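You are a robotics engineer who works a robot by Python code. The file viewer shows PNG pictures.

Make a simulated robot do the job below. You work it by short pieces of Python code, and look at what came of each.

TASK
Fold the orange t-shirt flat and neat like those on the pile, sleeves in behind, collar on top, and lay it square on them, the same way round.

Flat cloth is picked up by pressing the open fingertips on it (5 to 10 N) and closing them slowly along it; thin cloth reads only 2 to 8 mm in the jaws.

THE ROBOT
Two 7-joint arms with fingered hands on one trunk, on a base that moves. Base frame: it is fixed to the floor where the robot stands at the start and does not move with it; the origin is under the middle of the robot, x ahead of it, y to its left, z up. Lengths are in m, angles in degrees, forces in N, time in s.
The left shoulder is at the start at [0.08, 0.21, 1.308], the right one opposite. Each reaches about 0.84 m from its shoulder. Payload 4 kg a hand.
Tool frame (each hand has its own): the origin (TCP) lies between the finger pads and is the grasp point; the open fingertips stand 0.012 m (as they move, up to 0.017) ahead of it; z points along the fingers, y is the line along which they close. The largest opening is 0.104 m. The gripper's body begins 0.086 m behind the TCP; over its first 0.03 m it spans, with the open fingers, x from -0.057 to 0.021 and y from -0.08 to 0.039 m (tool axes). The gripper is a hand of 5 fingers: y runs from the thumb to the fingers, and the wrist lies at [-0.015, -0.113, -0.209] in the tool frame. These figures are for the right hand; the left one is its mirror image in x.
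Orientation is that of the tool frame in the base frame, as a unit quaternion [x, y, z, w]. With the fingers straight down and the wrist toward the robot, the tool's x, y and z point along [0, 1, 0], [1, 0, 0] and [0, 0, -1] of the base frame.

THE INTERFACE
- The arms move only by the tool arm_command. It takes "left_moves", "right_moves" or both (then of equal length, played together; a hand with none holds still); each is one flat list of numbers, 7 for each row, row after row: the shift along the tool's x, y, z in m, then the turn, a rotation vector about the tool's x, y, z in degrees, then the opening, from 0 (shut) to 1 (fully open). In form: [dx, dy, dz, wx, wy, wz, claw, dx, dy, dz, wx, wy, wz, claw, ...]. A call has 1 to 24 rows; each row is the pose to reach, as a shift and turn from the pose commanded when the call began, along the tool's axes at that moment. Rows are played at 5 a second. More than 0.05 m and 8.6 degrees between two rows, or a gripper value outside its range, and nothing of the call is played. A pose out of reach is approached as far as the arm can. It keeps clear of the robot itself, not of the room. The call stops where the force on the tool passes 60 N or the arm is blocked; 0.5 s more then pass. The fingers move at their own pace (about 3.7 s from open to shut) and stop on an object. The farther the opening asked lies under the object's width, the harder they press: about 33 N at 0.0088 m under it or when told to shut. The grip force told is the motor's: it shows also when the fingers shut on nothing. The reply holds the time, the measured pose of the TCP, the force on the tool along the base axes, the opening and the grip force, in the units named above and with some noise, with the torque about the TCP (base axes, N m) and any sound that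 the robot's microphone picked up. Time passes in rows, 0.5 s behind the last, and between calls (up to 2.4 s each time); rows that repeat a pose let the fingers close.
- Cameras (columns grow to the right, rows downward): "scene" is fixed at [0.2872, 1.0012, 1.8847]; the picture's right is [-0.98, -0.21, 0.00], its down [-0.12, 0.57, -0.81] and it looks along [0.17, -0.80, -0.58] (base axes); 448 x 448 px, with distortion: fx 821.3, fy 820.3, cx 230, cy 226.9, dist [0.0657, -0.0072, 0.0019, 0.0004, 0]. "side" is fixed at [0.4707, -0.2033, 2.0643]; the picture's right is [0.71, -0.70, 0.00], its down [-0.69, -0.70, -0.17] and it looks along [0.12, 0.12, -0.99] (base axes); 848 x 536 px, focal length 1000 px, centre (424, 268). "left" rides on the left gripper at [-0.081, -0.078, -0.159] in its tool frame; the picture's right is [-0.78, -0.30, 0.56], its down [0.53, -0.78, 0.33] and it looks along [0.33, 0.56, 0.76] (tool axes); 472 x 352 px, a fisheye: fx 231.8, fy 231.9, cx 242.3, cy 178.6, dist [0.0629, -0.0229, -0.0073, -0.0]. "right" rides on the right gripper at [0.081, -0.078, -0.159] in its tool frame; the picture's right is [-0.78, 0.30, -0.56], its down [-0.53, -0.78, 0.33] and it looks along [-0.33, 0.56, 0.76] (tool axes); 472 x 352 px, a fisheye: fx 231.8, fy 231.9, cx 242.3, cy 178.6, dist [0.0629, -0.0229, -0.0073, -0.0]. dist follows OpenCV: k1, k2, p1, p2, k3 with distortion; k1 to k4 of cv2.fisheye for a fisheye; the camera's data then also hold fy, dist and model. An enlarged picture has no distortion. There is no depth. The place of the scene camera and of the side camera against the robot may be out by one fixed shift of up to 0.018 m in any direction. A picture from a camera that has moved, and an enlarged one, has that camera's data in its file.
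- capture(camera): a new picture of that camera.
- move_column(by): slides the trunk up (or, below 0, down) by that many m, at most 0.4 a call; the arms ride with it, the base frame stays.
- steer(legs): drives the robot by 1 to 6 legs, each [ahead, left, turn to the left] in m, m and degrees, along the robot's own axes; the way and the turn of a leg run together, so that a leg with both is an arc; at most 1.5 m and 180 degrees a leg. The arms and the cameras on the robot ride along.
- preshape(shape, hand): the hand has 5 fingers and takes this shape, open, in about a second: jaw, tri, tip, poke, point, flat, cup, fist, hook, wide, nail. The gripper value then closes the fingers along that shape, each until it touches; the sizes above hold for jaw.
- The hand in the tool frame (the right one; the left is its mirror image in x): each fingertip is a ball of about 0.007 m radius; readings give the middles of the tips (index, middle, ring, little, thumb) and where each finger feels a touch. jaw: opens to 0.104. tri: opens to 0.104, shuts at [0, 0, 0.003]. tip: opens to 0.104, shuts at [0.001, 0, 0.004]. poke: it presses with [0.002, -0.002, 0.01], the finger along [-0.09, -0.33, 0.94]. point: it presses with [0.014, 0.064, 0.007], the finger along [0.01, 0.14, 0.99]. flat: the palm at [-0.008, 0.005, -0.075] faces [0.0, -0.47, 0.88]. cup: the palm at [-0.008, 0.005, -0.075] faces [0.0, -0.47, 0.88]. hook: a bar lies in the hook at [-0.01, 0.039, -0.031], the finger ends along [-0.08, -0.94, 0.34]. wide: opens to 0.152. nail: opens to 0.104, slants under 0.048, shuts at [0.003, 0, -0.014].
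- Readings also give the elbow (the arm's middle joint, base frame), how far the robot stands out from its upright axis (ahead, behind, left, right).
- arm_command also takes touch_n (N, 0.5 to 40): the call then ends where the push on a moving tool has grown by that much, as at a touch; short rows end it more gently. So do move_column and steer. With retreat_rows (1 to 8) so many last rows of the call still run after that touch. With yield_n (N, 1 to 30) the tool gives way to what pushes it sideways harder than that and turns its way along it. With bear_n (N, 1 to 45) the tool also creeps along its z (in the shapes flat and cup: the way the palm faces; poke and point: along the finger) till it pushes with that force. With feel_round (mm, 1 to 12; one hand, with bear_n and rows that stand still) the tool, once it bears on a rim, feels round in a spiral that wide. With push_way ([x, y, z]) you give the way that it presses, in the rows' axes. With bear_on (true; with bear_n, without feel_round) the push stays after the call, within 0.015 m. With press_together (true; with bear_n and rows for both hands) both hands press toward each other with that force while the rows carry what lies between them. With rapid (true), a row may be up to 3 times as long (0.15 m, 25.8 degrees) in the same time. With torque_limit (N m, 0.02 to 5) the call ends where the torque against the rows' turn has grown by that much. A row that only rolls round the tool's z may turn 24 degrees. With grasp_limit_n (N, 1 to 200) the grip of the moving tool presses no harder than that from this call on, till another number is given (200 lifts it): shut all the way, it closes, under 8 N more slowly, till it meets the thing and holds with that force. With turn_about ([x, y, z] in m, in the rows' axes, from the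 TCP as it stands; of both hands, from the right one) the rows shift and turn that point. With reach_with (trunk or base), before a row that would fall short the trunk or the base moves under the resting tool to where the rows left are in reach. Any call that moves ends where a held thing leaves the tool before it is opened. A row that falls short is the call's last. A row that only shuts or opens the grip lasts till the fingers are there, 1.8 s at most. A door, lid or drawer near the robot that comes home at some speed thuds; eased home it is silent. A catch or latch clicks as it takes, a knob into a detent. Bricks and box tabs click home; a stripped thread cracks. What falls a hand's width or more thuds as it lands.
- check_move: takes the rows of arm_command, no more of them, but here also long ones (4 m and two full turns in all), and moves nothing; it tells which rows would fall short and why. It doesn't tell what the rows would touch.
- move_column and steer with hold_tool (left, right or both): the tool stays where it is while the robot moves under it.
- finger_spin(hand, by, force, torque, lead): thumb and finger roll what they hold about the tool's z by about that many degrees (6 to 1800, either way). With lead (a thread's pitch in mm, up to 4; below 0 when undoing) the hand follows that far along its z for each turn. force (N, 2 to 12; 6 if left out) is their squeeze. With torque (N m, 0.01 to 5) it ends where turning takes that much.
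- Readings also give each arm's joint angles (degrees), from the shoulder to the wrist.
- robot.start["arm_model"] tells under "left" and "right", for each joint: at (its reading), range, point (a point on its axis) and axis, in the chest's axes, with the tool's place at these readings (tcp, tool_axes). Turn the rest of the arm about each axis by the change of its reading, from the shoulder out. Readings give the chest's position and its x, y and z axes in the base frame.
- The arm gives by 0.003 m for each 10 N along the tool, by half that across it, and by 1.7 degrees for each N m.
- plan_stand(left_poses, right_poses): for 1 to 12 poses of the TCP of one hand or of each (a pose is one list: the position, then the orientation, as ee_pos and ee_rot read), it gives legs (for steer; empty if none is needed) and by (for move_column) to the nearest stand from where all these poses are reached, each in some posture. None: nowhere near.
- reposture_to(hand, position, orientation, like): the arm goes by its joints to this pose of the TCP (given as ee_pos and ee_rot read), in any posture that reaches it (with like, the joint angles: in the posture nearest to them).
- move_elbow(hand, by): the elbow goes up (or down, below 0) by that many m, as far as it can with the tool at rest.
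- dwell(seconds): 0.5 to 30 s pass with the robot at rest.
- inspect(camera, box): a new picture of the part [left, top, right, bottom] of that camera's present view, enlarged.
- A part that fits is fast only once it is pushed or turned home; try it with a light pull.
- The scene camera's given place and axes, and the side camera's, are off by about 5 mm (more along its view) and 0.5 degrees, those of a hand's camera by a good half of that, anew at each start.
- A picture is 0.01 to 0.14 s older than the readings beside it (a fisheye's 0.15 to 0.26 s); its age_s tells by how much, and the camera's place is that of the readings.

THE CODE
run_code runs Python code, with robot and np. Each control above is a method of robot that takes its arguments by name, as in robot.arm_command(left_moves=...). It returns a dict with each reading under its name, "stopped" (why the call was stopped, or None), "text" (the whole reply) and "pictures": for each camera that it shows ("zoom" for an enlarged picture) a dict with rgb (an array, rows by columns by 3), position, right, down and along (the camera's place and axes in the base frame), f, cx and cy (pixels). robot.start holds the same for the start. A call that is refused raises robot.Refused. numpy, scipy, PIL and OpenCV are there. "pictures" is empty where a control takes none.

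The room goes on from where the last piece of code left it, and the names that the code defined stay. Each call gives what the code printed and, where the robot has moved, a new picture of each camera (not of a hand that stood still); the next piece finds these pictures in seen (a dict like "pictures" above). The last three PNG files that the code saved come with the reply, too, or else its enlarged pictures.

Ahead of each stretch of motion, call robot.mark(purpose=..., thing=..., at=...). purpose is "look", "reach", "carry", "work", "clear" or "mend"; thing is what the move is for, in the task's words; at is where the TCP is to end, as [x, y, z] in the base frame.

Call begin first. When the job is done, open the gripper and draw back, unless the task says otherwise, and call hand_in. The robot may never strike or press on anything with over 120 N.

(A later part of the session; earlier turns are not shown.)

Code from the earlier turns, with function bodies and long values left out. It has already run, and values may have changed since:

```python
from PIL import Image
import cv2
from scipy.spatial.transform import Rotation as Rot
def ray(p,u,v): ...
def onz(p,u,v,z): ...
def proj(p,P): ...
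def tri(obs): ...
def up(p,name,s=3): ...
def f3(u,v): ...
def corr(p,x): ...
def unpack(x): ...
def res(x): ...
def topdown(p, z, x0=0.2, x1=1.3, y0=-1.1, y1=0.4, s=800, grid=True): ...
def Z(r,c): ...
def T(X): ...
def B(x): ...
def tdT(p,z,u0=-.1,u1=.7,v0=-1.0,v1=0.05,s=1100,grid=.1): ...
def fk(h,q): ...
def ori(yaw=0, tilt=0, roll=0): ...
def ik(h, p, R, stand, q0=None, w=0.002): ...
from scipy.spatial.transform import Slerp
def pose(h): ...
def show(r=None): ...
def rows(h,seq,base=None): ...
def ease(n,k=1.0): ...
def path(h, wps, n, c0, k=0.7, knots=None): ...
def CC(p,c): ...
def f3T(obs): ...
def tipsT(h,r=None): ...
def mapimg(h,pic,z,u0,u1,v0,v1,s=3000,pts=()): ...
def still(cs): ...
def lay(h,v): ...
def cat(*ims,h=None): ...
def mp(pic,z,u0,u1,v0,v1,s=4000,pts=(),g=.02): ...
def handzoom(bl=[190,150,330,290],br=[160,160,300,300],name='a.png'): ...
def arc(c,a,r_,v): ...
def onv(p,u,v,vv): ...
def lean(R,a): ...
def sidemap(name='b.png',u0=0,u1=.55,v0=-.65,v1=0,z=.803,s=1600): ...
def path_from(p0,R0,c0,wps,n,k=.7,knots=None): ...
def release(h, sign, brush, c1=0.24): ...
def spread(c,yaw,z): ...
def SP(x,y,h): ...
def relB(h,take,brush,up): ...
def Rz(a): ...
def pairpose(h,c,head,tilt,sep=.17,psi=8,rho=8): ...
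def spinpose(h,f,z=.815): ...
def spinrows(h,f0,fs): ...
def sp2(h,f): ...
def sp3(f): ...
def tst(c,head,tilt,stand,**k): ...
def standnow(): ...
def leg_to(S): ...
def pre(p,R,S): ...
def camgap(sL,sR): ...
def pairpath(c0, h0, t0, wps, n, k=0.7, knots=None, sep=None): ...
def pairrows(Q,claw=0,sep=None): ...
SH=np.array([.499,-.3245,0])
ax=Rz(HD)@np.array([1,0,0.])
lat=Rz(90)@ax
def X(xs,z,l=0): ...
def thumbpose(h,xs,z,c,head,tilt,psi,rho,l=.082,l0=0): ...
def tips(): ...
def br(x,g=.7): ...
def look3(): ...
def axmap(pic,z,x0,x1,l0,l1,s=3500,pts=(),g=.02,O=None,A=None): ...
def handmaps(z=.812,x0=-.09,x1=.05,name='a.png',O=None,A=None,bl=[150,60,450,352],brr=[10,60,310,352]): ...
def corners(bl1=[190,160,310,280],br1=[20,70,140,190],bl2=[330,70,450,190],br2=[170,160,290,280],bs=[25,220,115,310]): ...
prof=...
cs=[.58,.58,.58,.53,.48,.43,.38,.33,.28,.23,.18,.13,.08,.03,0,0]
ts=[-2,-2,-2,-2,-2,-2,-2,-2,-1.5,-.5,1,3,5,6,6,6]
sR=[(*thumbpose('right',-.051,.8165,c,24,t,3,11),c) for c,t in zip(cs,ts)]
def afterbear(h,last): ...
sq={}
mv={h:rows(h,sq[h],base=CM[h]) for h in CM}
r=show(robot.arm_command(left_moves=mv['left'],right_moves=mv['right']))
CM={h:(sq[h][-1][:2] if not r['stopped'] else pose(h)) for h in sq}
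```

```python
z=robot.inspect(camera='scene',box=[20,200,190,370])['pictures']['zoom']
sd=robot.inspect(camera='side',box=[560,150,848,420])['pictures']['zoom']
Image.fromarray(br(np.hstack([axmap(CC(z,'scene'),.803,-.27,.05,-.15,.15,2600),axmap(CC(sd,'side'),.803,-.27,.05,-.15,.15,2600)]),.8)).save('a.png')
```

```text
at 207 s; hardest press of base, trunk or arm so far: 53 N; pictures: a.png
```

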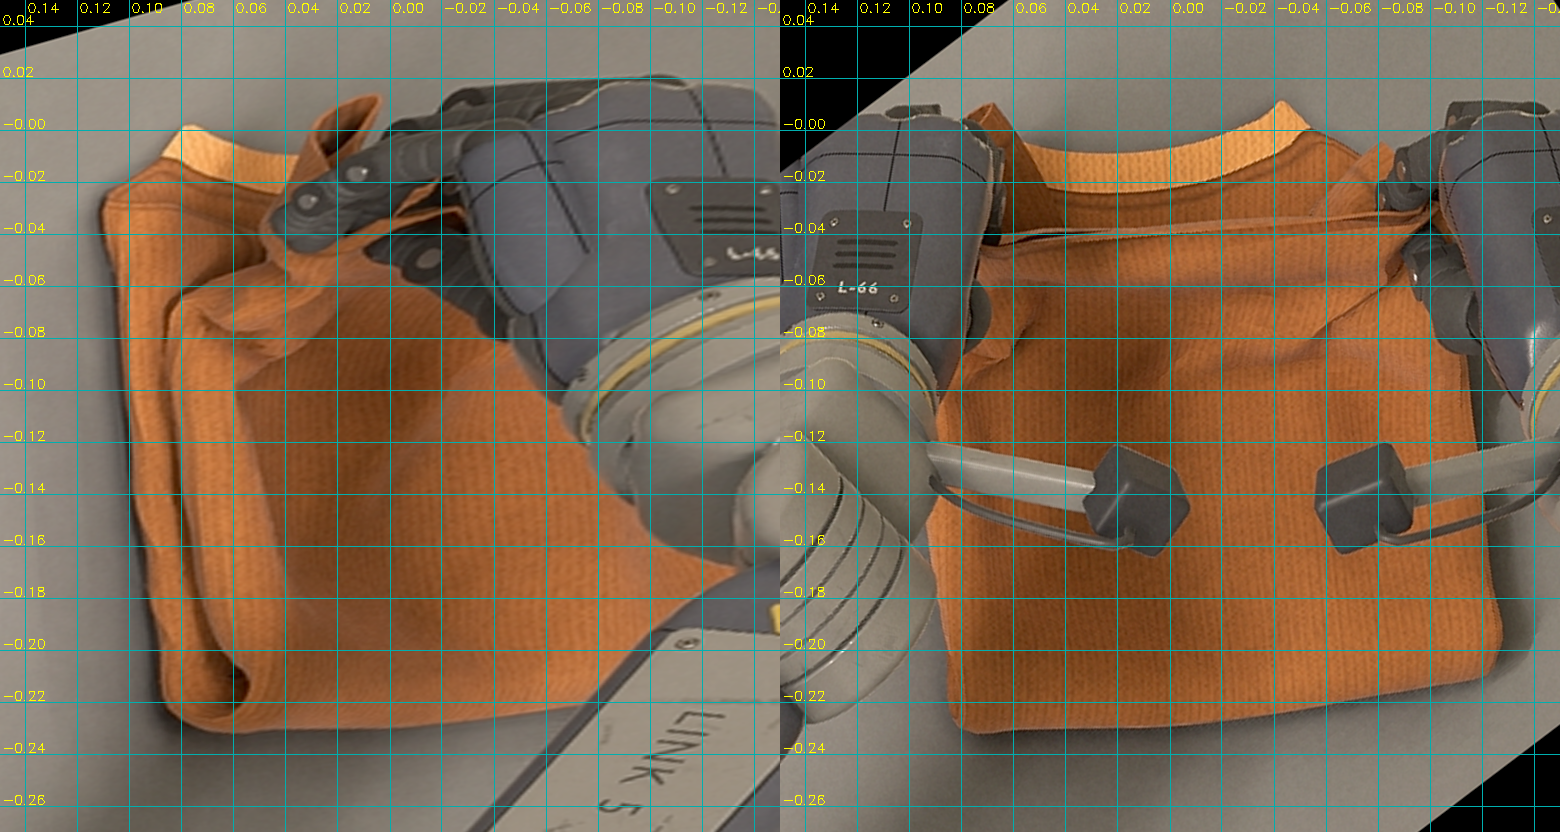

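```python
SH=SH-.017*ax+.007*lat;HD=31.5;ax=Rz(HD)@np.array([1,0,0.]);lat=Rz(90)@ax
def tp(h,xs,z,c,tilt,head=None,psi=3,rho=11,l=.083):
    s=1 if h=='left' else -1;head=HD-2 if head is None else head
    R=Rz(head)@lean(ori(-s*psi,0,-s*rho),tilt)
    return X(xs,z,s*l)-R@np.array([0,-.008-.052*c,.003]),R
tips()
W={'left':[(-.105,.935,16),(-.165,.988,18)],'right':[(-.113,.928,16),(-.172,.978,18)]}
sq={h:path_from(*CM[h],0,[(*tp(h,x,z,0,t),0) for x,z,t in W[h]],10,k=.7) for h in CM}
print(camgap(sq['left'],sq['right']).min())
mv={h:rows(h,sq[h],base=CM[h]) for h in CM}
ck=robot.check_move(left_moves=mv['left'],right_moves=mv['right'])['text'];print(ck[:30])
assert ck.startswith('every')
robot.mark(purpose='mend',thing='hem of the orange t-shirt (lay it 0.02 shorter)',at=list(map(float,B(sq['left'][-1][0]))))
r=show(robot.arm_command(left_moves=mv['left'],right_moves=mv['right']));CM={h:(sq[h][-1][:2] if not r['stopped'] else pose(h)) for h in sq}
tips()
def maps2(name='a.png',x0=-.29,x1=.05):
    z=robot.inspect(camera='scene',box=[10,160,220,370])['pictures']['zoom']
    sd=robot.inspect(camera='side',box=[560,150,848,440])['pictures']['zoom']
    Image.fromarray(br(np.hstack([axmap(CC(z,'scene'),.803,x0,x1,-.15,.15,2600),axmap(CC(sd,'side'),.803,x0,x1,-.15,.15,2600)]),.8)).save(name)
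    Image.fromarray(br(z['rgb'])).resize((900,900),Image.LANCZOS).save('c.png')
maps2()
```

```text
left x [-0.047 -0.041 -0.044 -0.043 -0.052] lat [0.072 0.091 0.107 0.125 0.082] z [0.877  0.8735 0.8725 0.8824 0.8793]
right x [-0.058 -0.056 -0.068 -0.068 -0.066] lat [-0.075 -0.092 -0.109 -0.126 -0.083] z [0.8732 0.8701 0.8706 0.8798 0.878 ]
0.075
every row is in reach
left fin
t 209.8 stopped None base [-0.149 -0.386] 10.0 chest z 1.3085
left [ 0.3022 -0.3375  0.9938] y [0.85 0.42 0.31] z [ 0.35 -0.02 -0.94] F [ 4.8 -1.9 -3.4] w 0.0022 grip 32.9 q [-68.7, 12.5, 20.7, 102.7, -47.4, -77.2, 60.0] elb [-0.09 -0.21  1.01]
right [ 0.3828 -0.4826  0.981 ] y [0.8  0.51 0.31] z [ 0.17  0.31 -0.94] F [-0.6  1.4 -1.9] w 0.0003 grip 32.3 q [65.5, 16.0, -57.1, 102.2, 47.3, -64.7, -26.8] elb [-0.01 -0.65  1.02]
left x [-0.151 -0.146 -0.15  -0.151 -0.157] lat [0.074 0.094 0.11  0.127 0.084] z [0.994  0.9909 0.9895 0.9994 0.9959]
right x [-0.155 -0.151 -0.161 -0.162 -0.164] lat [-0.075 -0.091 -0.11  -0.127 -0.083] z [0.9807 0.9772 0.9775 0.9867 0.9825]
at 210 s; hardest press of base, trunk or arm so far: 53 N; pictures: scene, right, left, side, a.png, c.png
```

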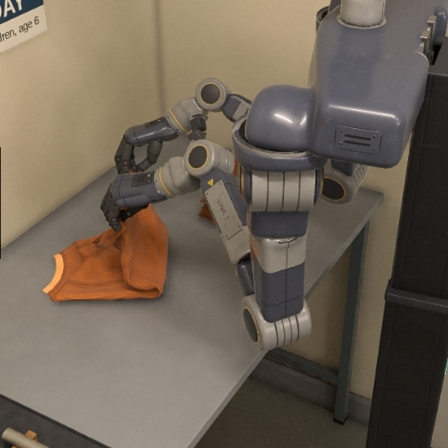

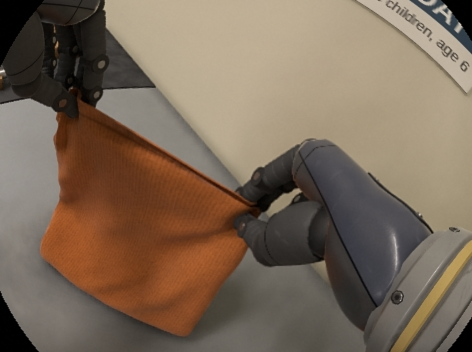

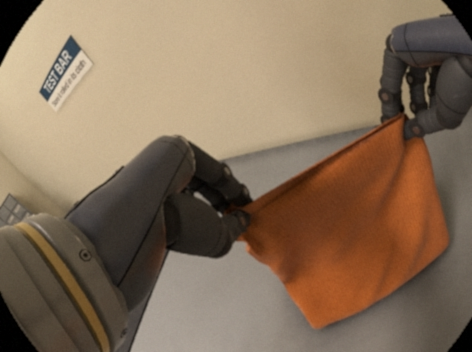

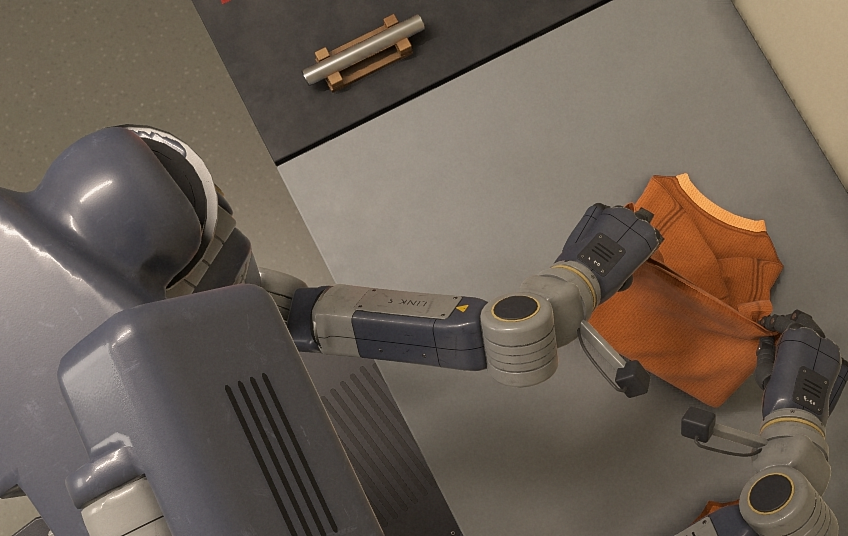

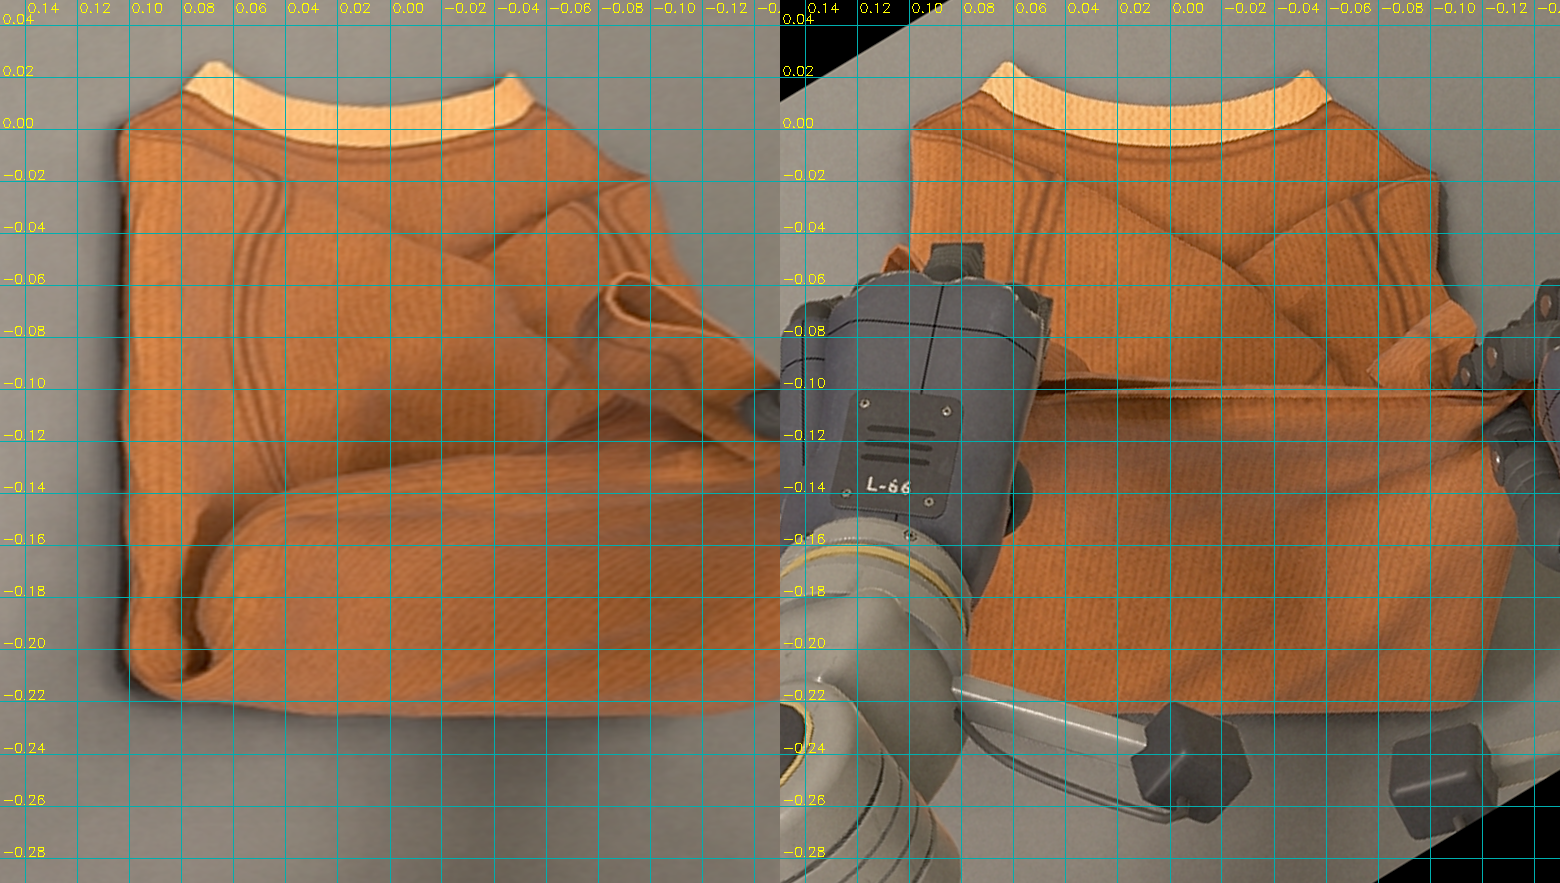

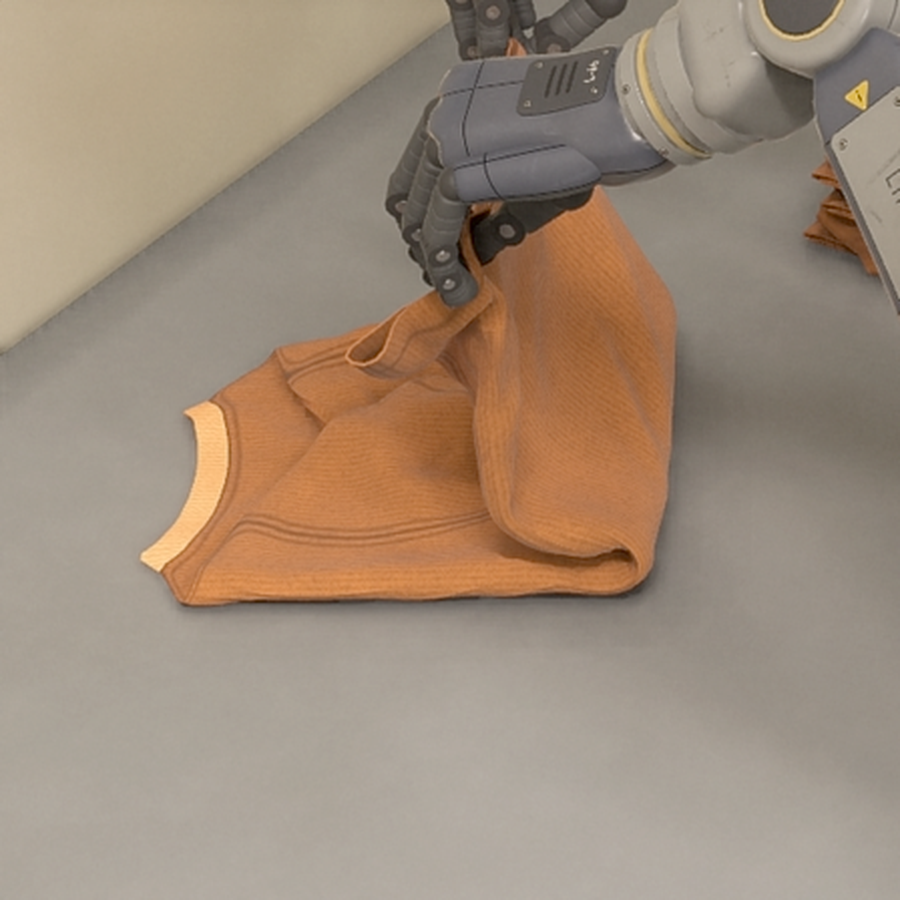

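```python
W={'left':[(-.205,1.010,15),(-.232,1.010,13),(-.195,.992,14),(-.143,.950,14),(-.100,.922,12),(-.065,.885,9),(-.046,.850,6)],
   'right':[(-.208,.997,15),(-.232,.996,13),(-.197,.979,14),(-.148,.940,14),(-.112,.918,12),(-.078,.883,9),(-.056,.849,6)]}
kn=[0,.13,.26,.42,.58,.72,.86,1]
sq={h:path_from(*CM[h],0,[(*tp(h,x,z,0,t),0) for x,z,t in W[h]],20,k=.35,knots=kn) for h in CM}
print(camgap(sq['left'],sq['right']).min())
mv={h:rows(h,sq[h],base=CM[h]) for h in CM}
ck=robot.check_move(left_moves=mv['left'],right_moves=mv['right'])['text'];print(ck[:300])
assert ck.startswith('every')
robot.mark(purpose='mend',thing='hem of the orange t-shirt (lay it 0.02 shorter)',at=list(map(float,B(sq['left'][-1][0]))))
r=show(robot.arm_command(left_moves=mv['left'],right_moves=mv['right']));CM={h:(sq[h][-1][:2] if not r['stopped'] else pose(h)) for h in sq}
tips();maps2()
a,b=handzoom([130,60,400,330],[80,60,350,330],'b.png')
```

```text
0.077
every row is in reach
left fingertips at the last pose, as now bent (base frame): [[0.899, -0.184, 0.852], [0.898, -0.165, 0.849], [0.889, -0.15, 0.848], [0.887, -0.133, 0.858], [0.891, -0.176, 0.855]]
right fingertips at the last pose, as now bent (base frame): [[0.929, -0.33, 0.847], [0.936, -0.34
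t 214.8 stopped None base [-0.149 -0.386] 10.0 chest z 1.3083
left [ 0.4047 -0.2748  0.8536] y [0.89 0.44 0.1 ] z [ 0.17 -0.12 -0.98] F [ 3.9 -1.4 -1.6] w 0.0022 grip 33.6 q [-49.7, 22.5, 31.5, 70.6, -33.5, -50.6, 47.7] elb [-0.04 -0.24  1.02]
right [ 0.4828 -0.4215  0.85  ] y [0.84 0.54 0.1 ] z [-0.02  0.21 -0.98] F [-1.5 -0.7  0.6] w 0.0003 grip 33.1 q [31.8, 38.5, -55.7, 56.6, 54.7, -42.8, -19.2] elb [ 0.12 -0.66  1.07]
left x [-0.031 -0.027 -0.031 -0.03  -0.036] lat [0.074 0.093 0.11  0.127 0.084] z [0.8522 0.8483 0.848  0.858  0.8553]
right x [-0.038 -0.034 -0.047 -0.043 -0.046] lat [-0.074 -0.09  -0.11  -0.127 -0.084] z [0.8474 0.8432 0.8451 0.8542 0.851 ]
at 215 s; hardest press of base, trunk or arm so far: 53 N; pictures: scene, right, left, side, a.png, c.png, b.png
```

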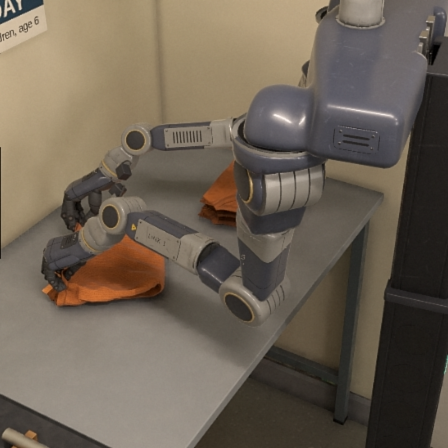

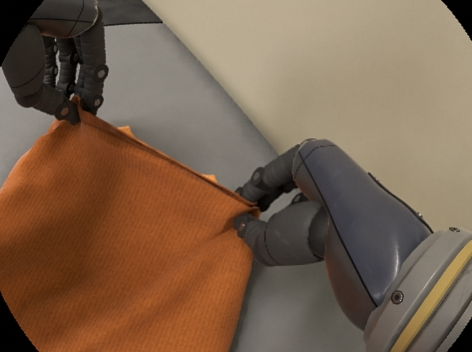

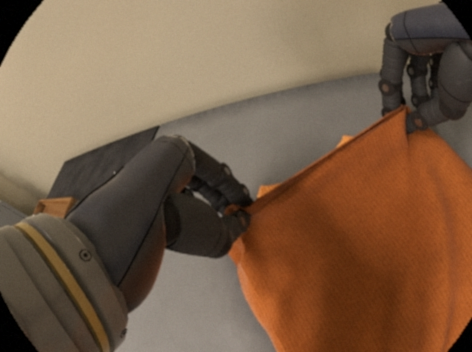

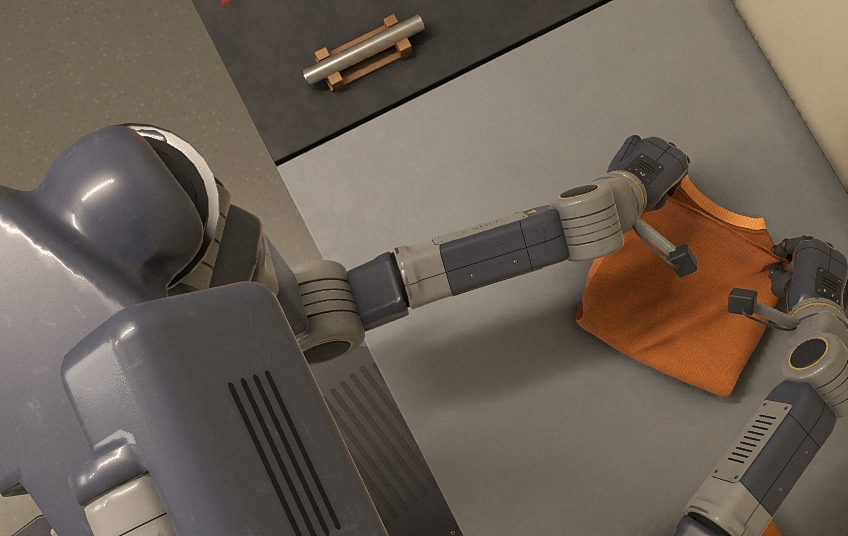

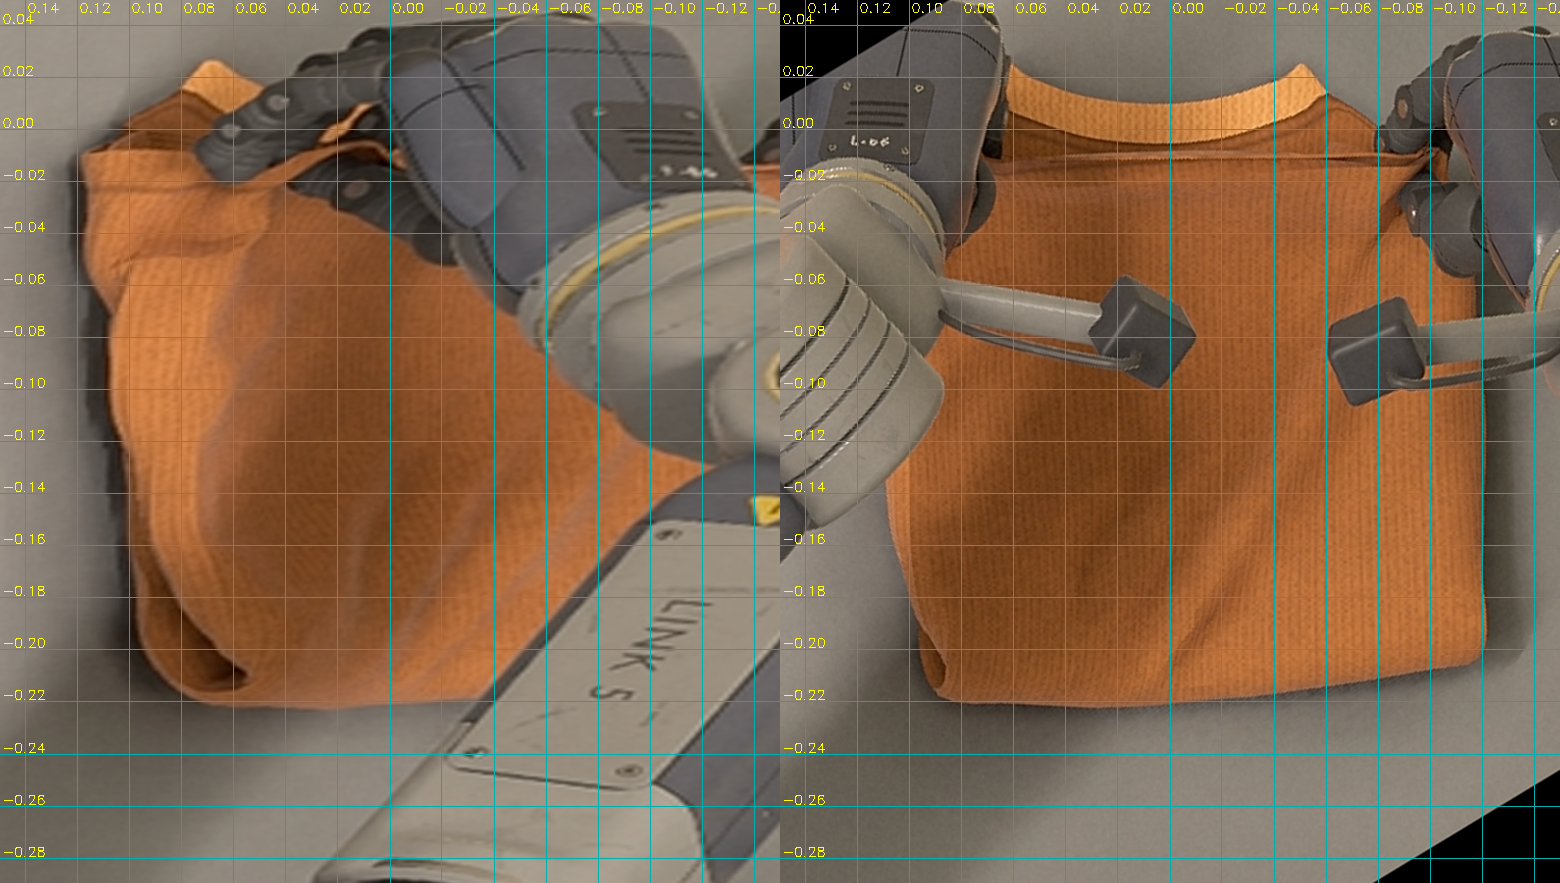

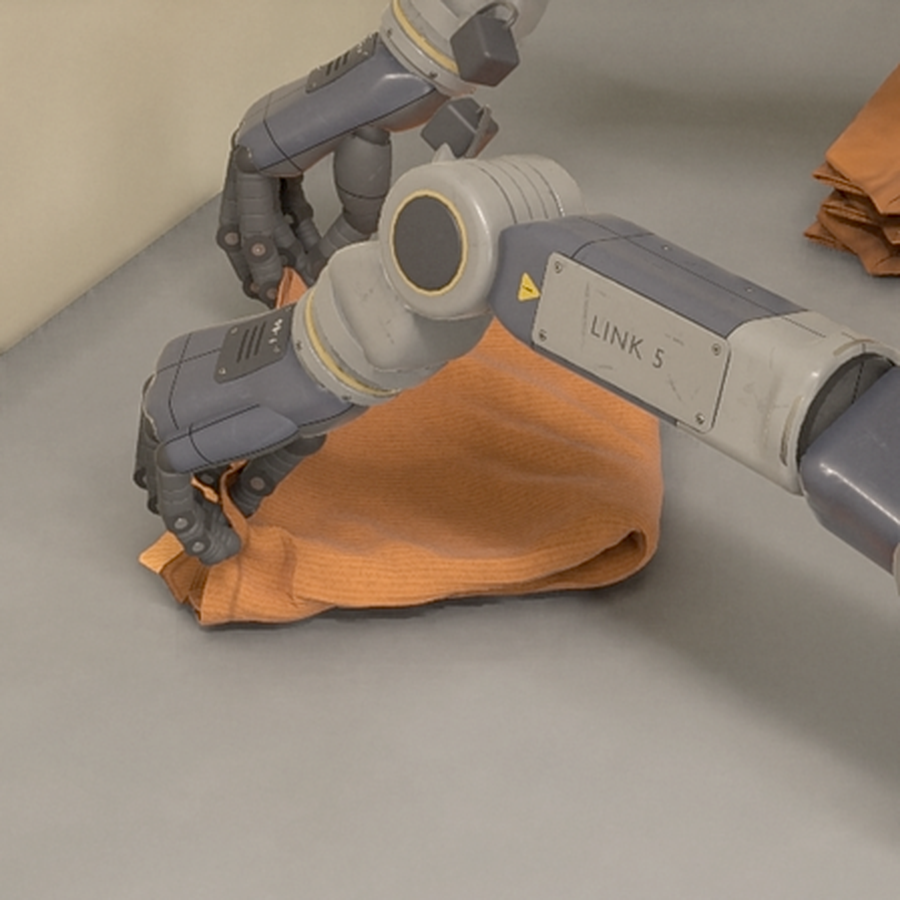

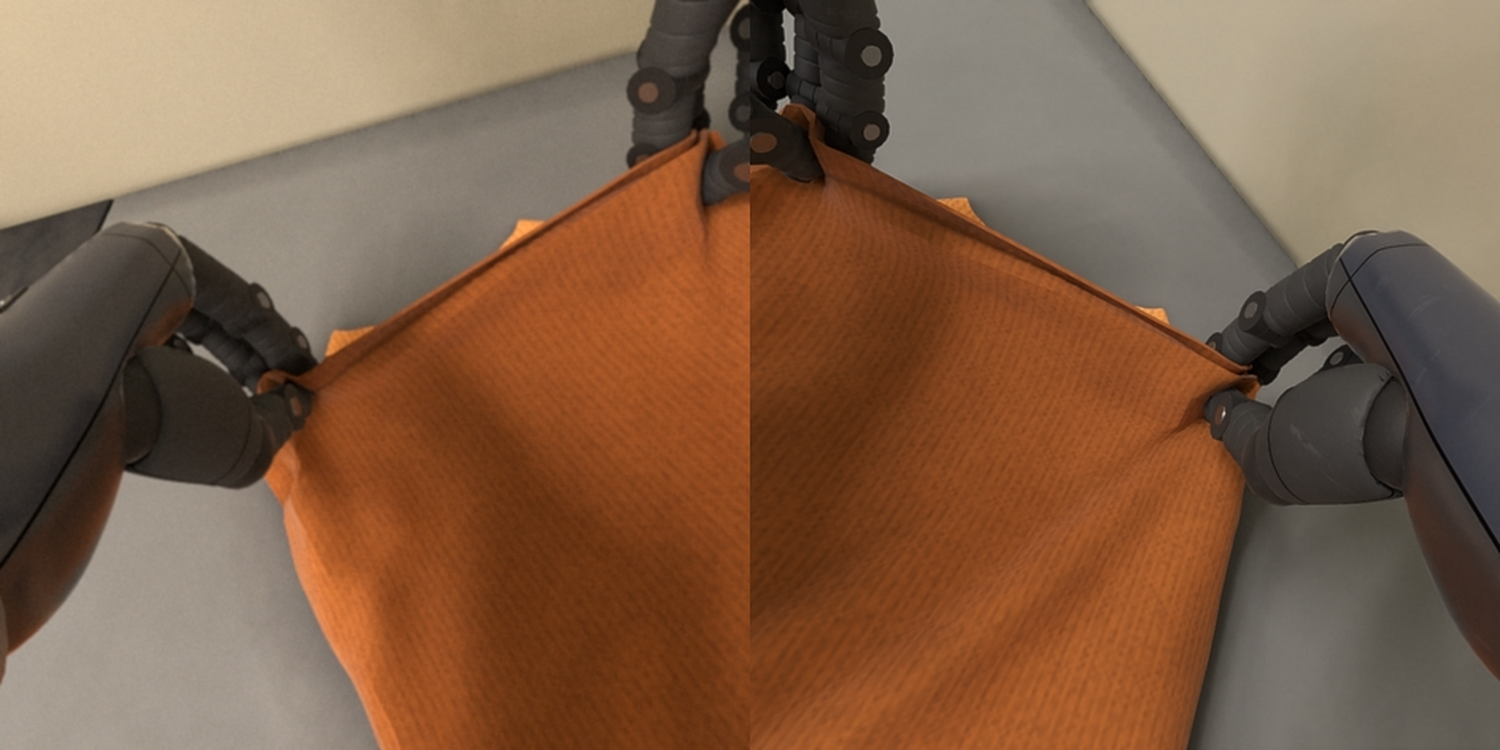

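```python
z=robot.inspect(camera='scene',box=[35,245,110,320])['pictures']['zoom']
Image.fromarray(br(z['rgb'])).resize((900,900),Image.LANCZOS).save('c.png')
a=robot.inspect(camera='left',box=[190,170,370,350])['pictures']['zoom'];b=robot.inspect(camera='right',box=[0,70,180,250])['pictures']['zoom']
Image.fromarray(br(cat(a['rgb'],b['rgb']))).resize((1600,800),Image.LANCZOS).save('a.png')
a=robot.inspect(camera='left',box=[332,60,472,200])['pictures']['zoom'];b=robot.inspect(camera='side',box=[720,200,848,328])['pictures']['zoom']
Image.fromarray(br(cat(cv2.resize(a['rgb'],(800,800)),cv2.resize(b['rgb'],(800,800))))).save('b.png')
```

```text
at 215 s; hardest press of base, trunk or arm so far: 53 N; pictures: c.png, a.png, b.png
```

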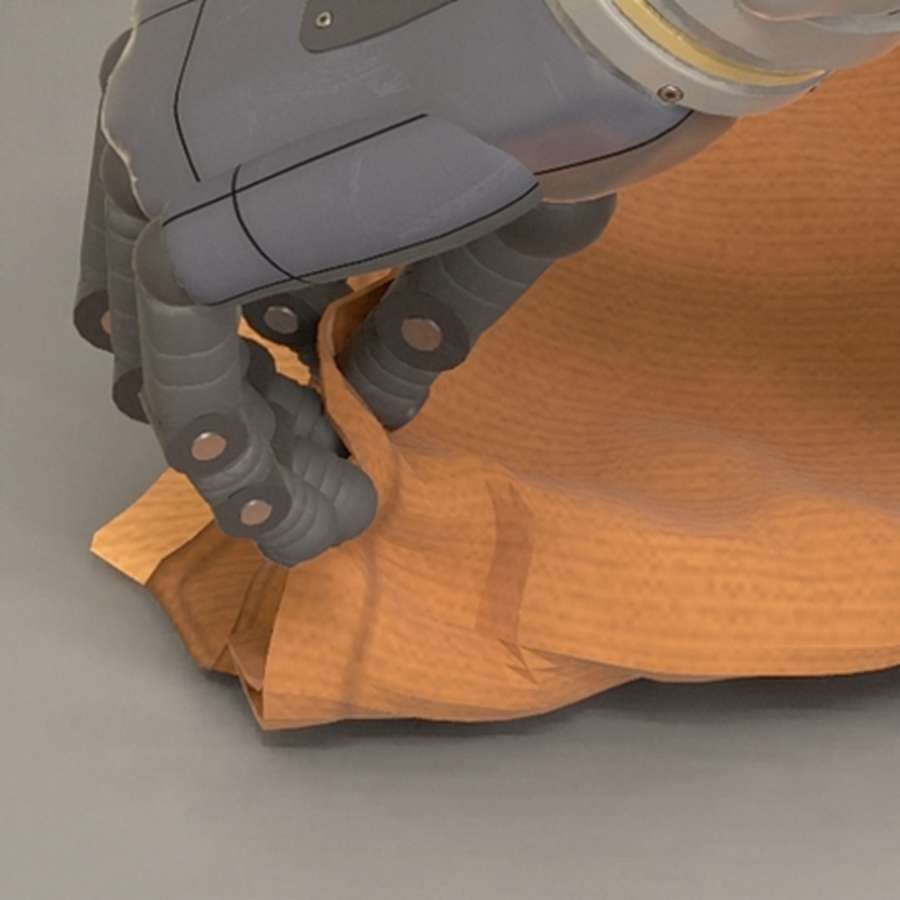

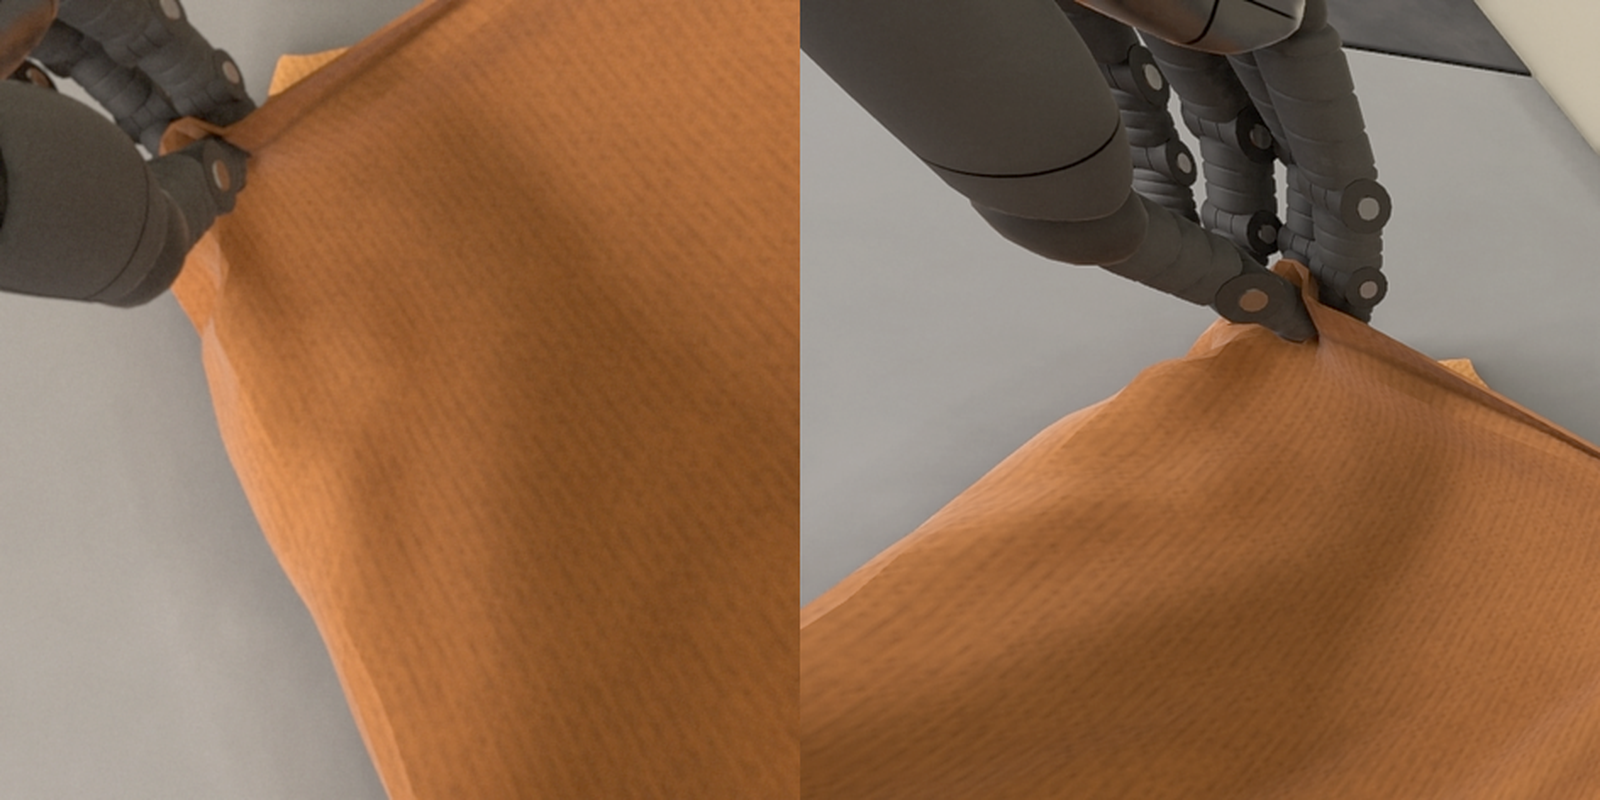

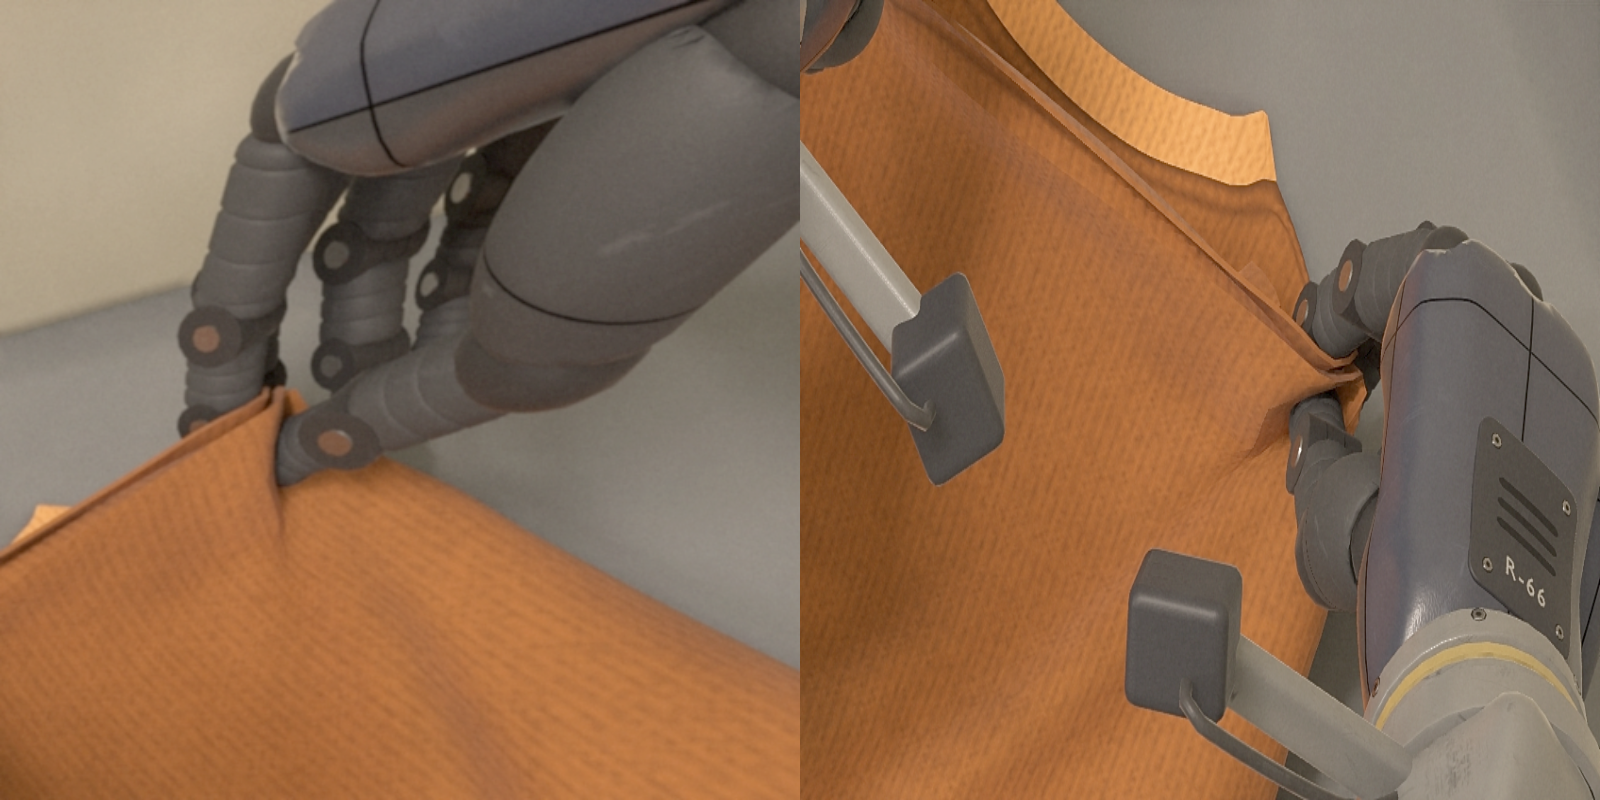

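```python
WL=[(-.092,.925,12,.076,13),(-.170,.992,15,.055,18),(-.150,.976,15,.034,24),(-.102,.932,12,.028,25),(-.070,.893,9,.028,25)]
WR=[(-.112,.915,12,.083,11),(-.208,.976,15,.083,12),(-.190,.960,15,.083,12),(-.138,.917,12,.083,12),(-.102,.886,9,.083,12)]
kn=[0,.22,.48,.6,.8,1]
sq={h:path_from(*CM[h],0,[(*tp(h,x,z,0,t,l=l,rho=ro),0) for x,z,t,l,ro in W_],19,k=.4,knots=kn) for h,W_ in(('left',WL),('right',WR))}
print(camgap(sq['left'],sq['right']))
mv={h:rows(h,sq[h],base=CM[h]) for h in CM}
ck=robot.check_move(left_moves=mv['left'],right_moves=mv['right'])['text'];print(ck[:300])
assert ck.startswith('every') and camgap(sq['left'],sq['right']).min()>.062
robot.mark(purpose='mend',thing='left side flap of the orange t-shirt (tuck it in)',at=list(map(float,B(sq['left'][-1][0]))))
r=show(robot.arm_command(left_moves=mv['left'],right_moves=mv['right']));CM={h:(sq[h][-1][:2] if not r['stopped'] else pose(h)) for h in sq}
tips();maps2()
a,b=handzoom([130,60,400,330],[20,60,290,330],'b.png')
```

```text
[0.077 0.078 0.078 0.078 0.078 0.08  0.082 0.084 0.084 0.084 0.083 0.081
 0.08  0.08  0.079 0.078 0.077 0.076 0.076]
every row is in reach
left fingertips at the last pose, as now bent (base frame): [[0.889, -0.243, 0.898], [0.889, -0.225, 0.89], [0.881, -0.211, 0.885], [0.878, -0.192, 0.891], [0.881, -0.235, 0.898]]
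right fingertips at the last pose, as now bent (base frame): [[0.884, -0.341, 0.885], [0.892, -0.3
t 219.1 stopped None base [-0.149 -0.386] 10.0 chest z 1.3084
left [ 0.4125 -0.3342  0.8972] y [0.88 0.44 0.16] z [ 0.31 -0.31 -0.9 ] F [ 3.4 -1.9 -3. ] w 0.0021 grip 33.0 q [-54.2, 20.7, 30.8, 76.2, -28.0, -44.9, 54.2] elb [-0.05 -0.24  1.02]
right [ 0.4433 -0.4457  0.8872] y [0.83 0.53 0.16] z [ 0.02  0.25 -0.97] F [-2.1 -2.3  0. ] w 0.0003 grip 32.9 q [45.3, 30.0, -57.2, 74.5, 50.2, -50.4, -19.9] elb [ 0.07 -0.67  1.04]
left x [-0.055 -0.051 -0.056 -0.053 -0.061] lat [0.021 0.037 0.052 0.072 0.029] z [0.8984 0.8899 0.8844 0.8911 0.8987]
right x [-0.085 -0.08  -0.093 -0.09  -0.092] lat [-0.074 -0.09  -0.109 -0.127 -0.084] z [0.8853 0.8811 0.882  0.8911 0.8883]
at 219 s; hardest press of base, trunk or arm so far: 53 N; pictures: scene, right, left, side, a.png, c.png, b.png
```

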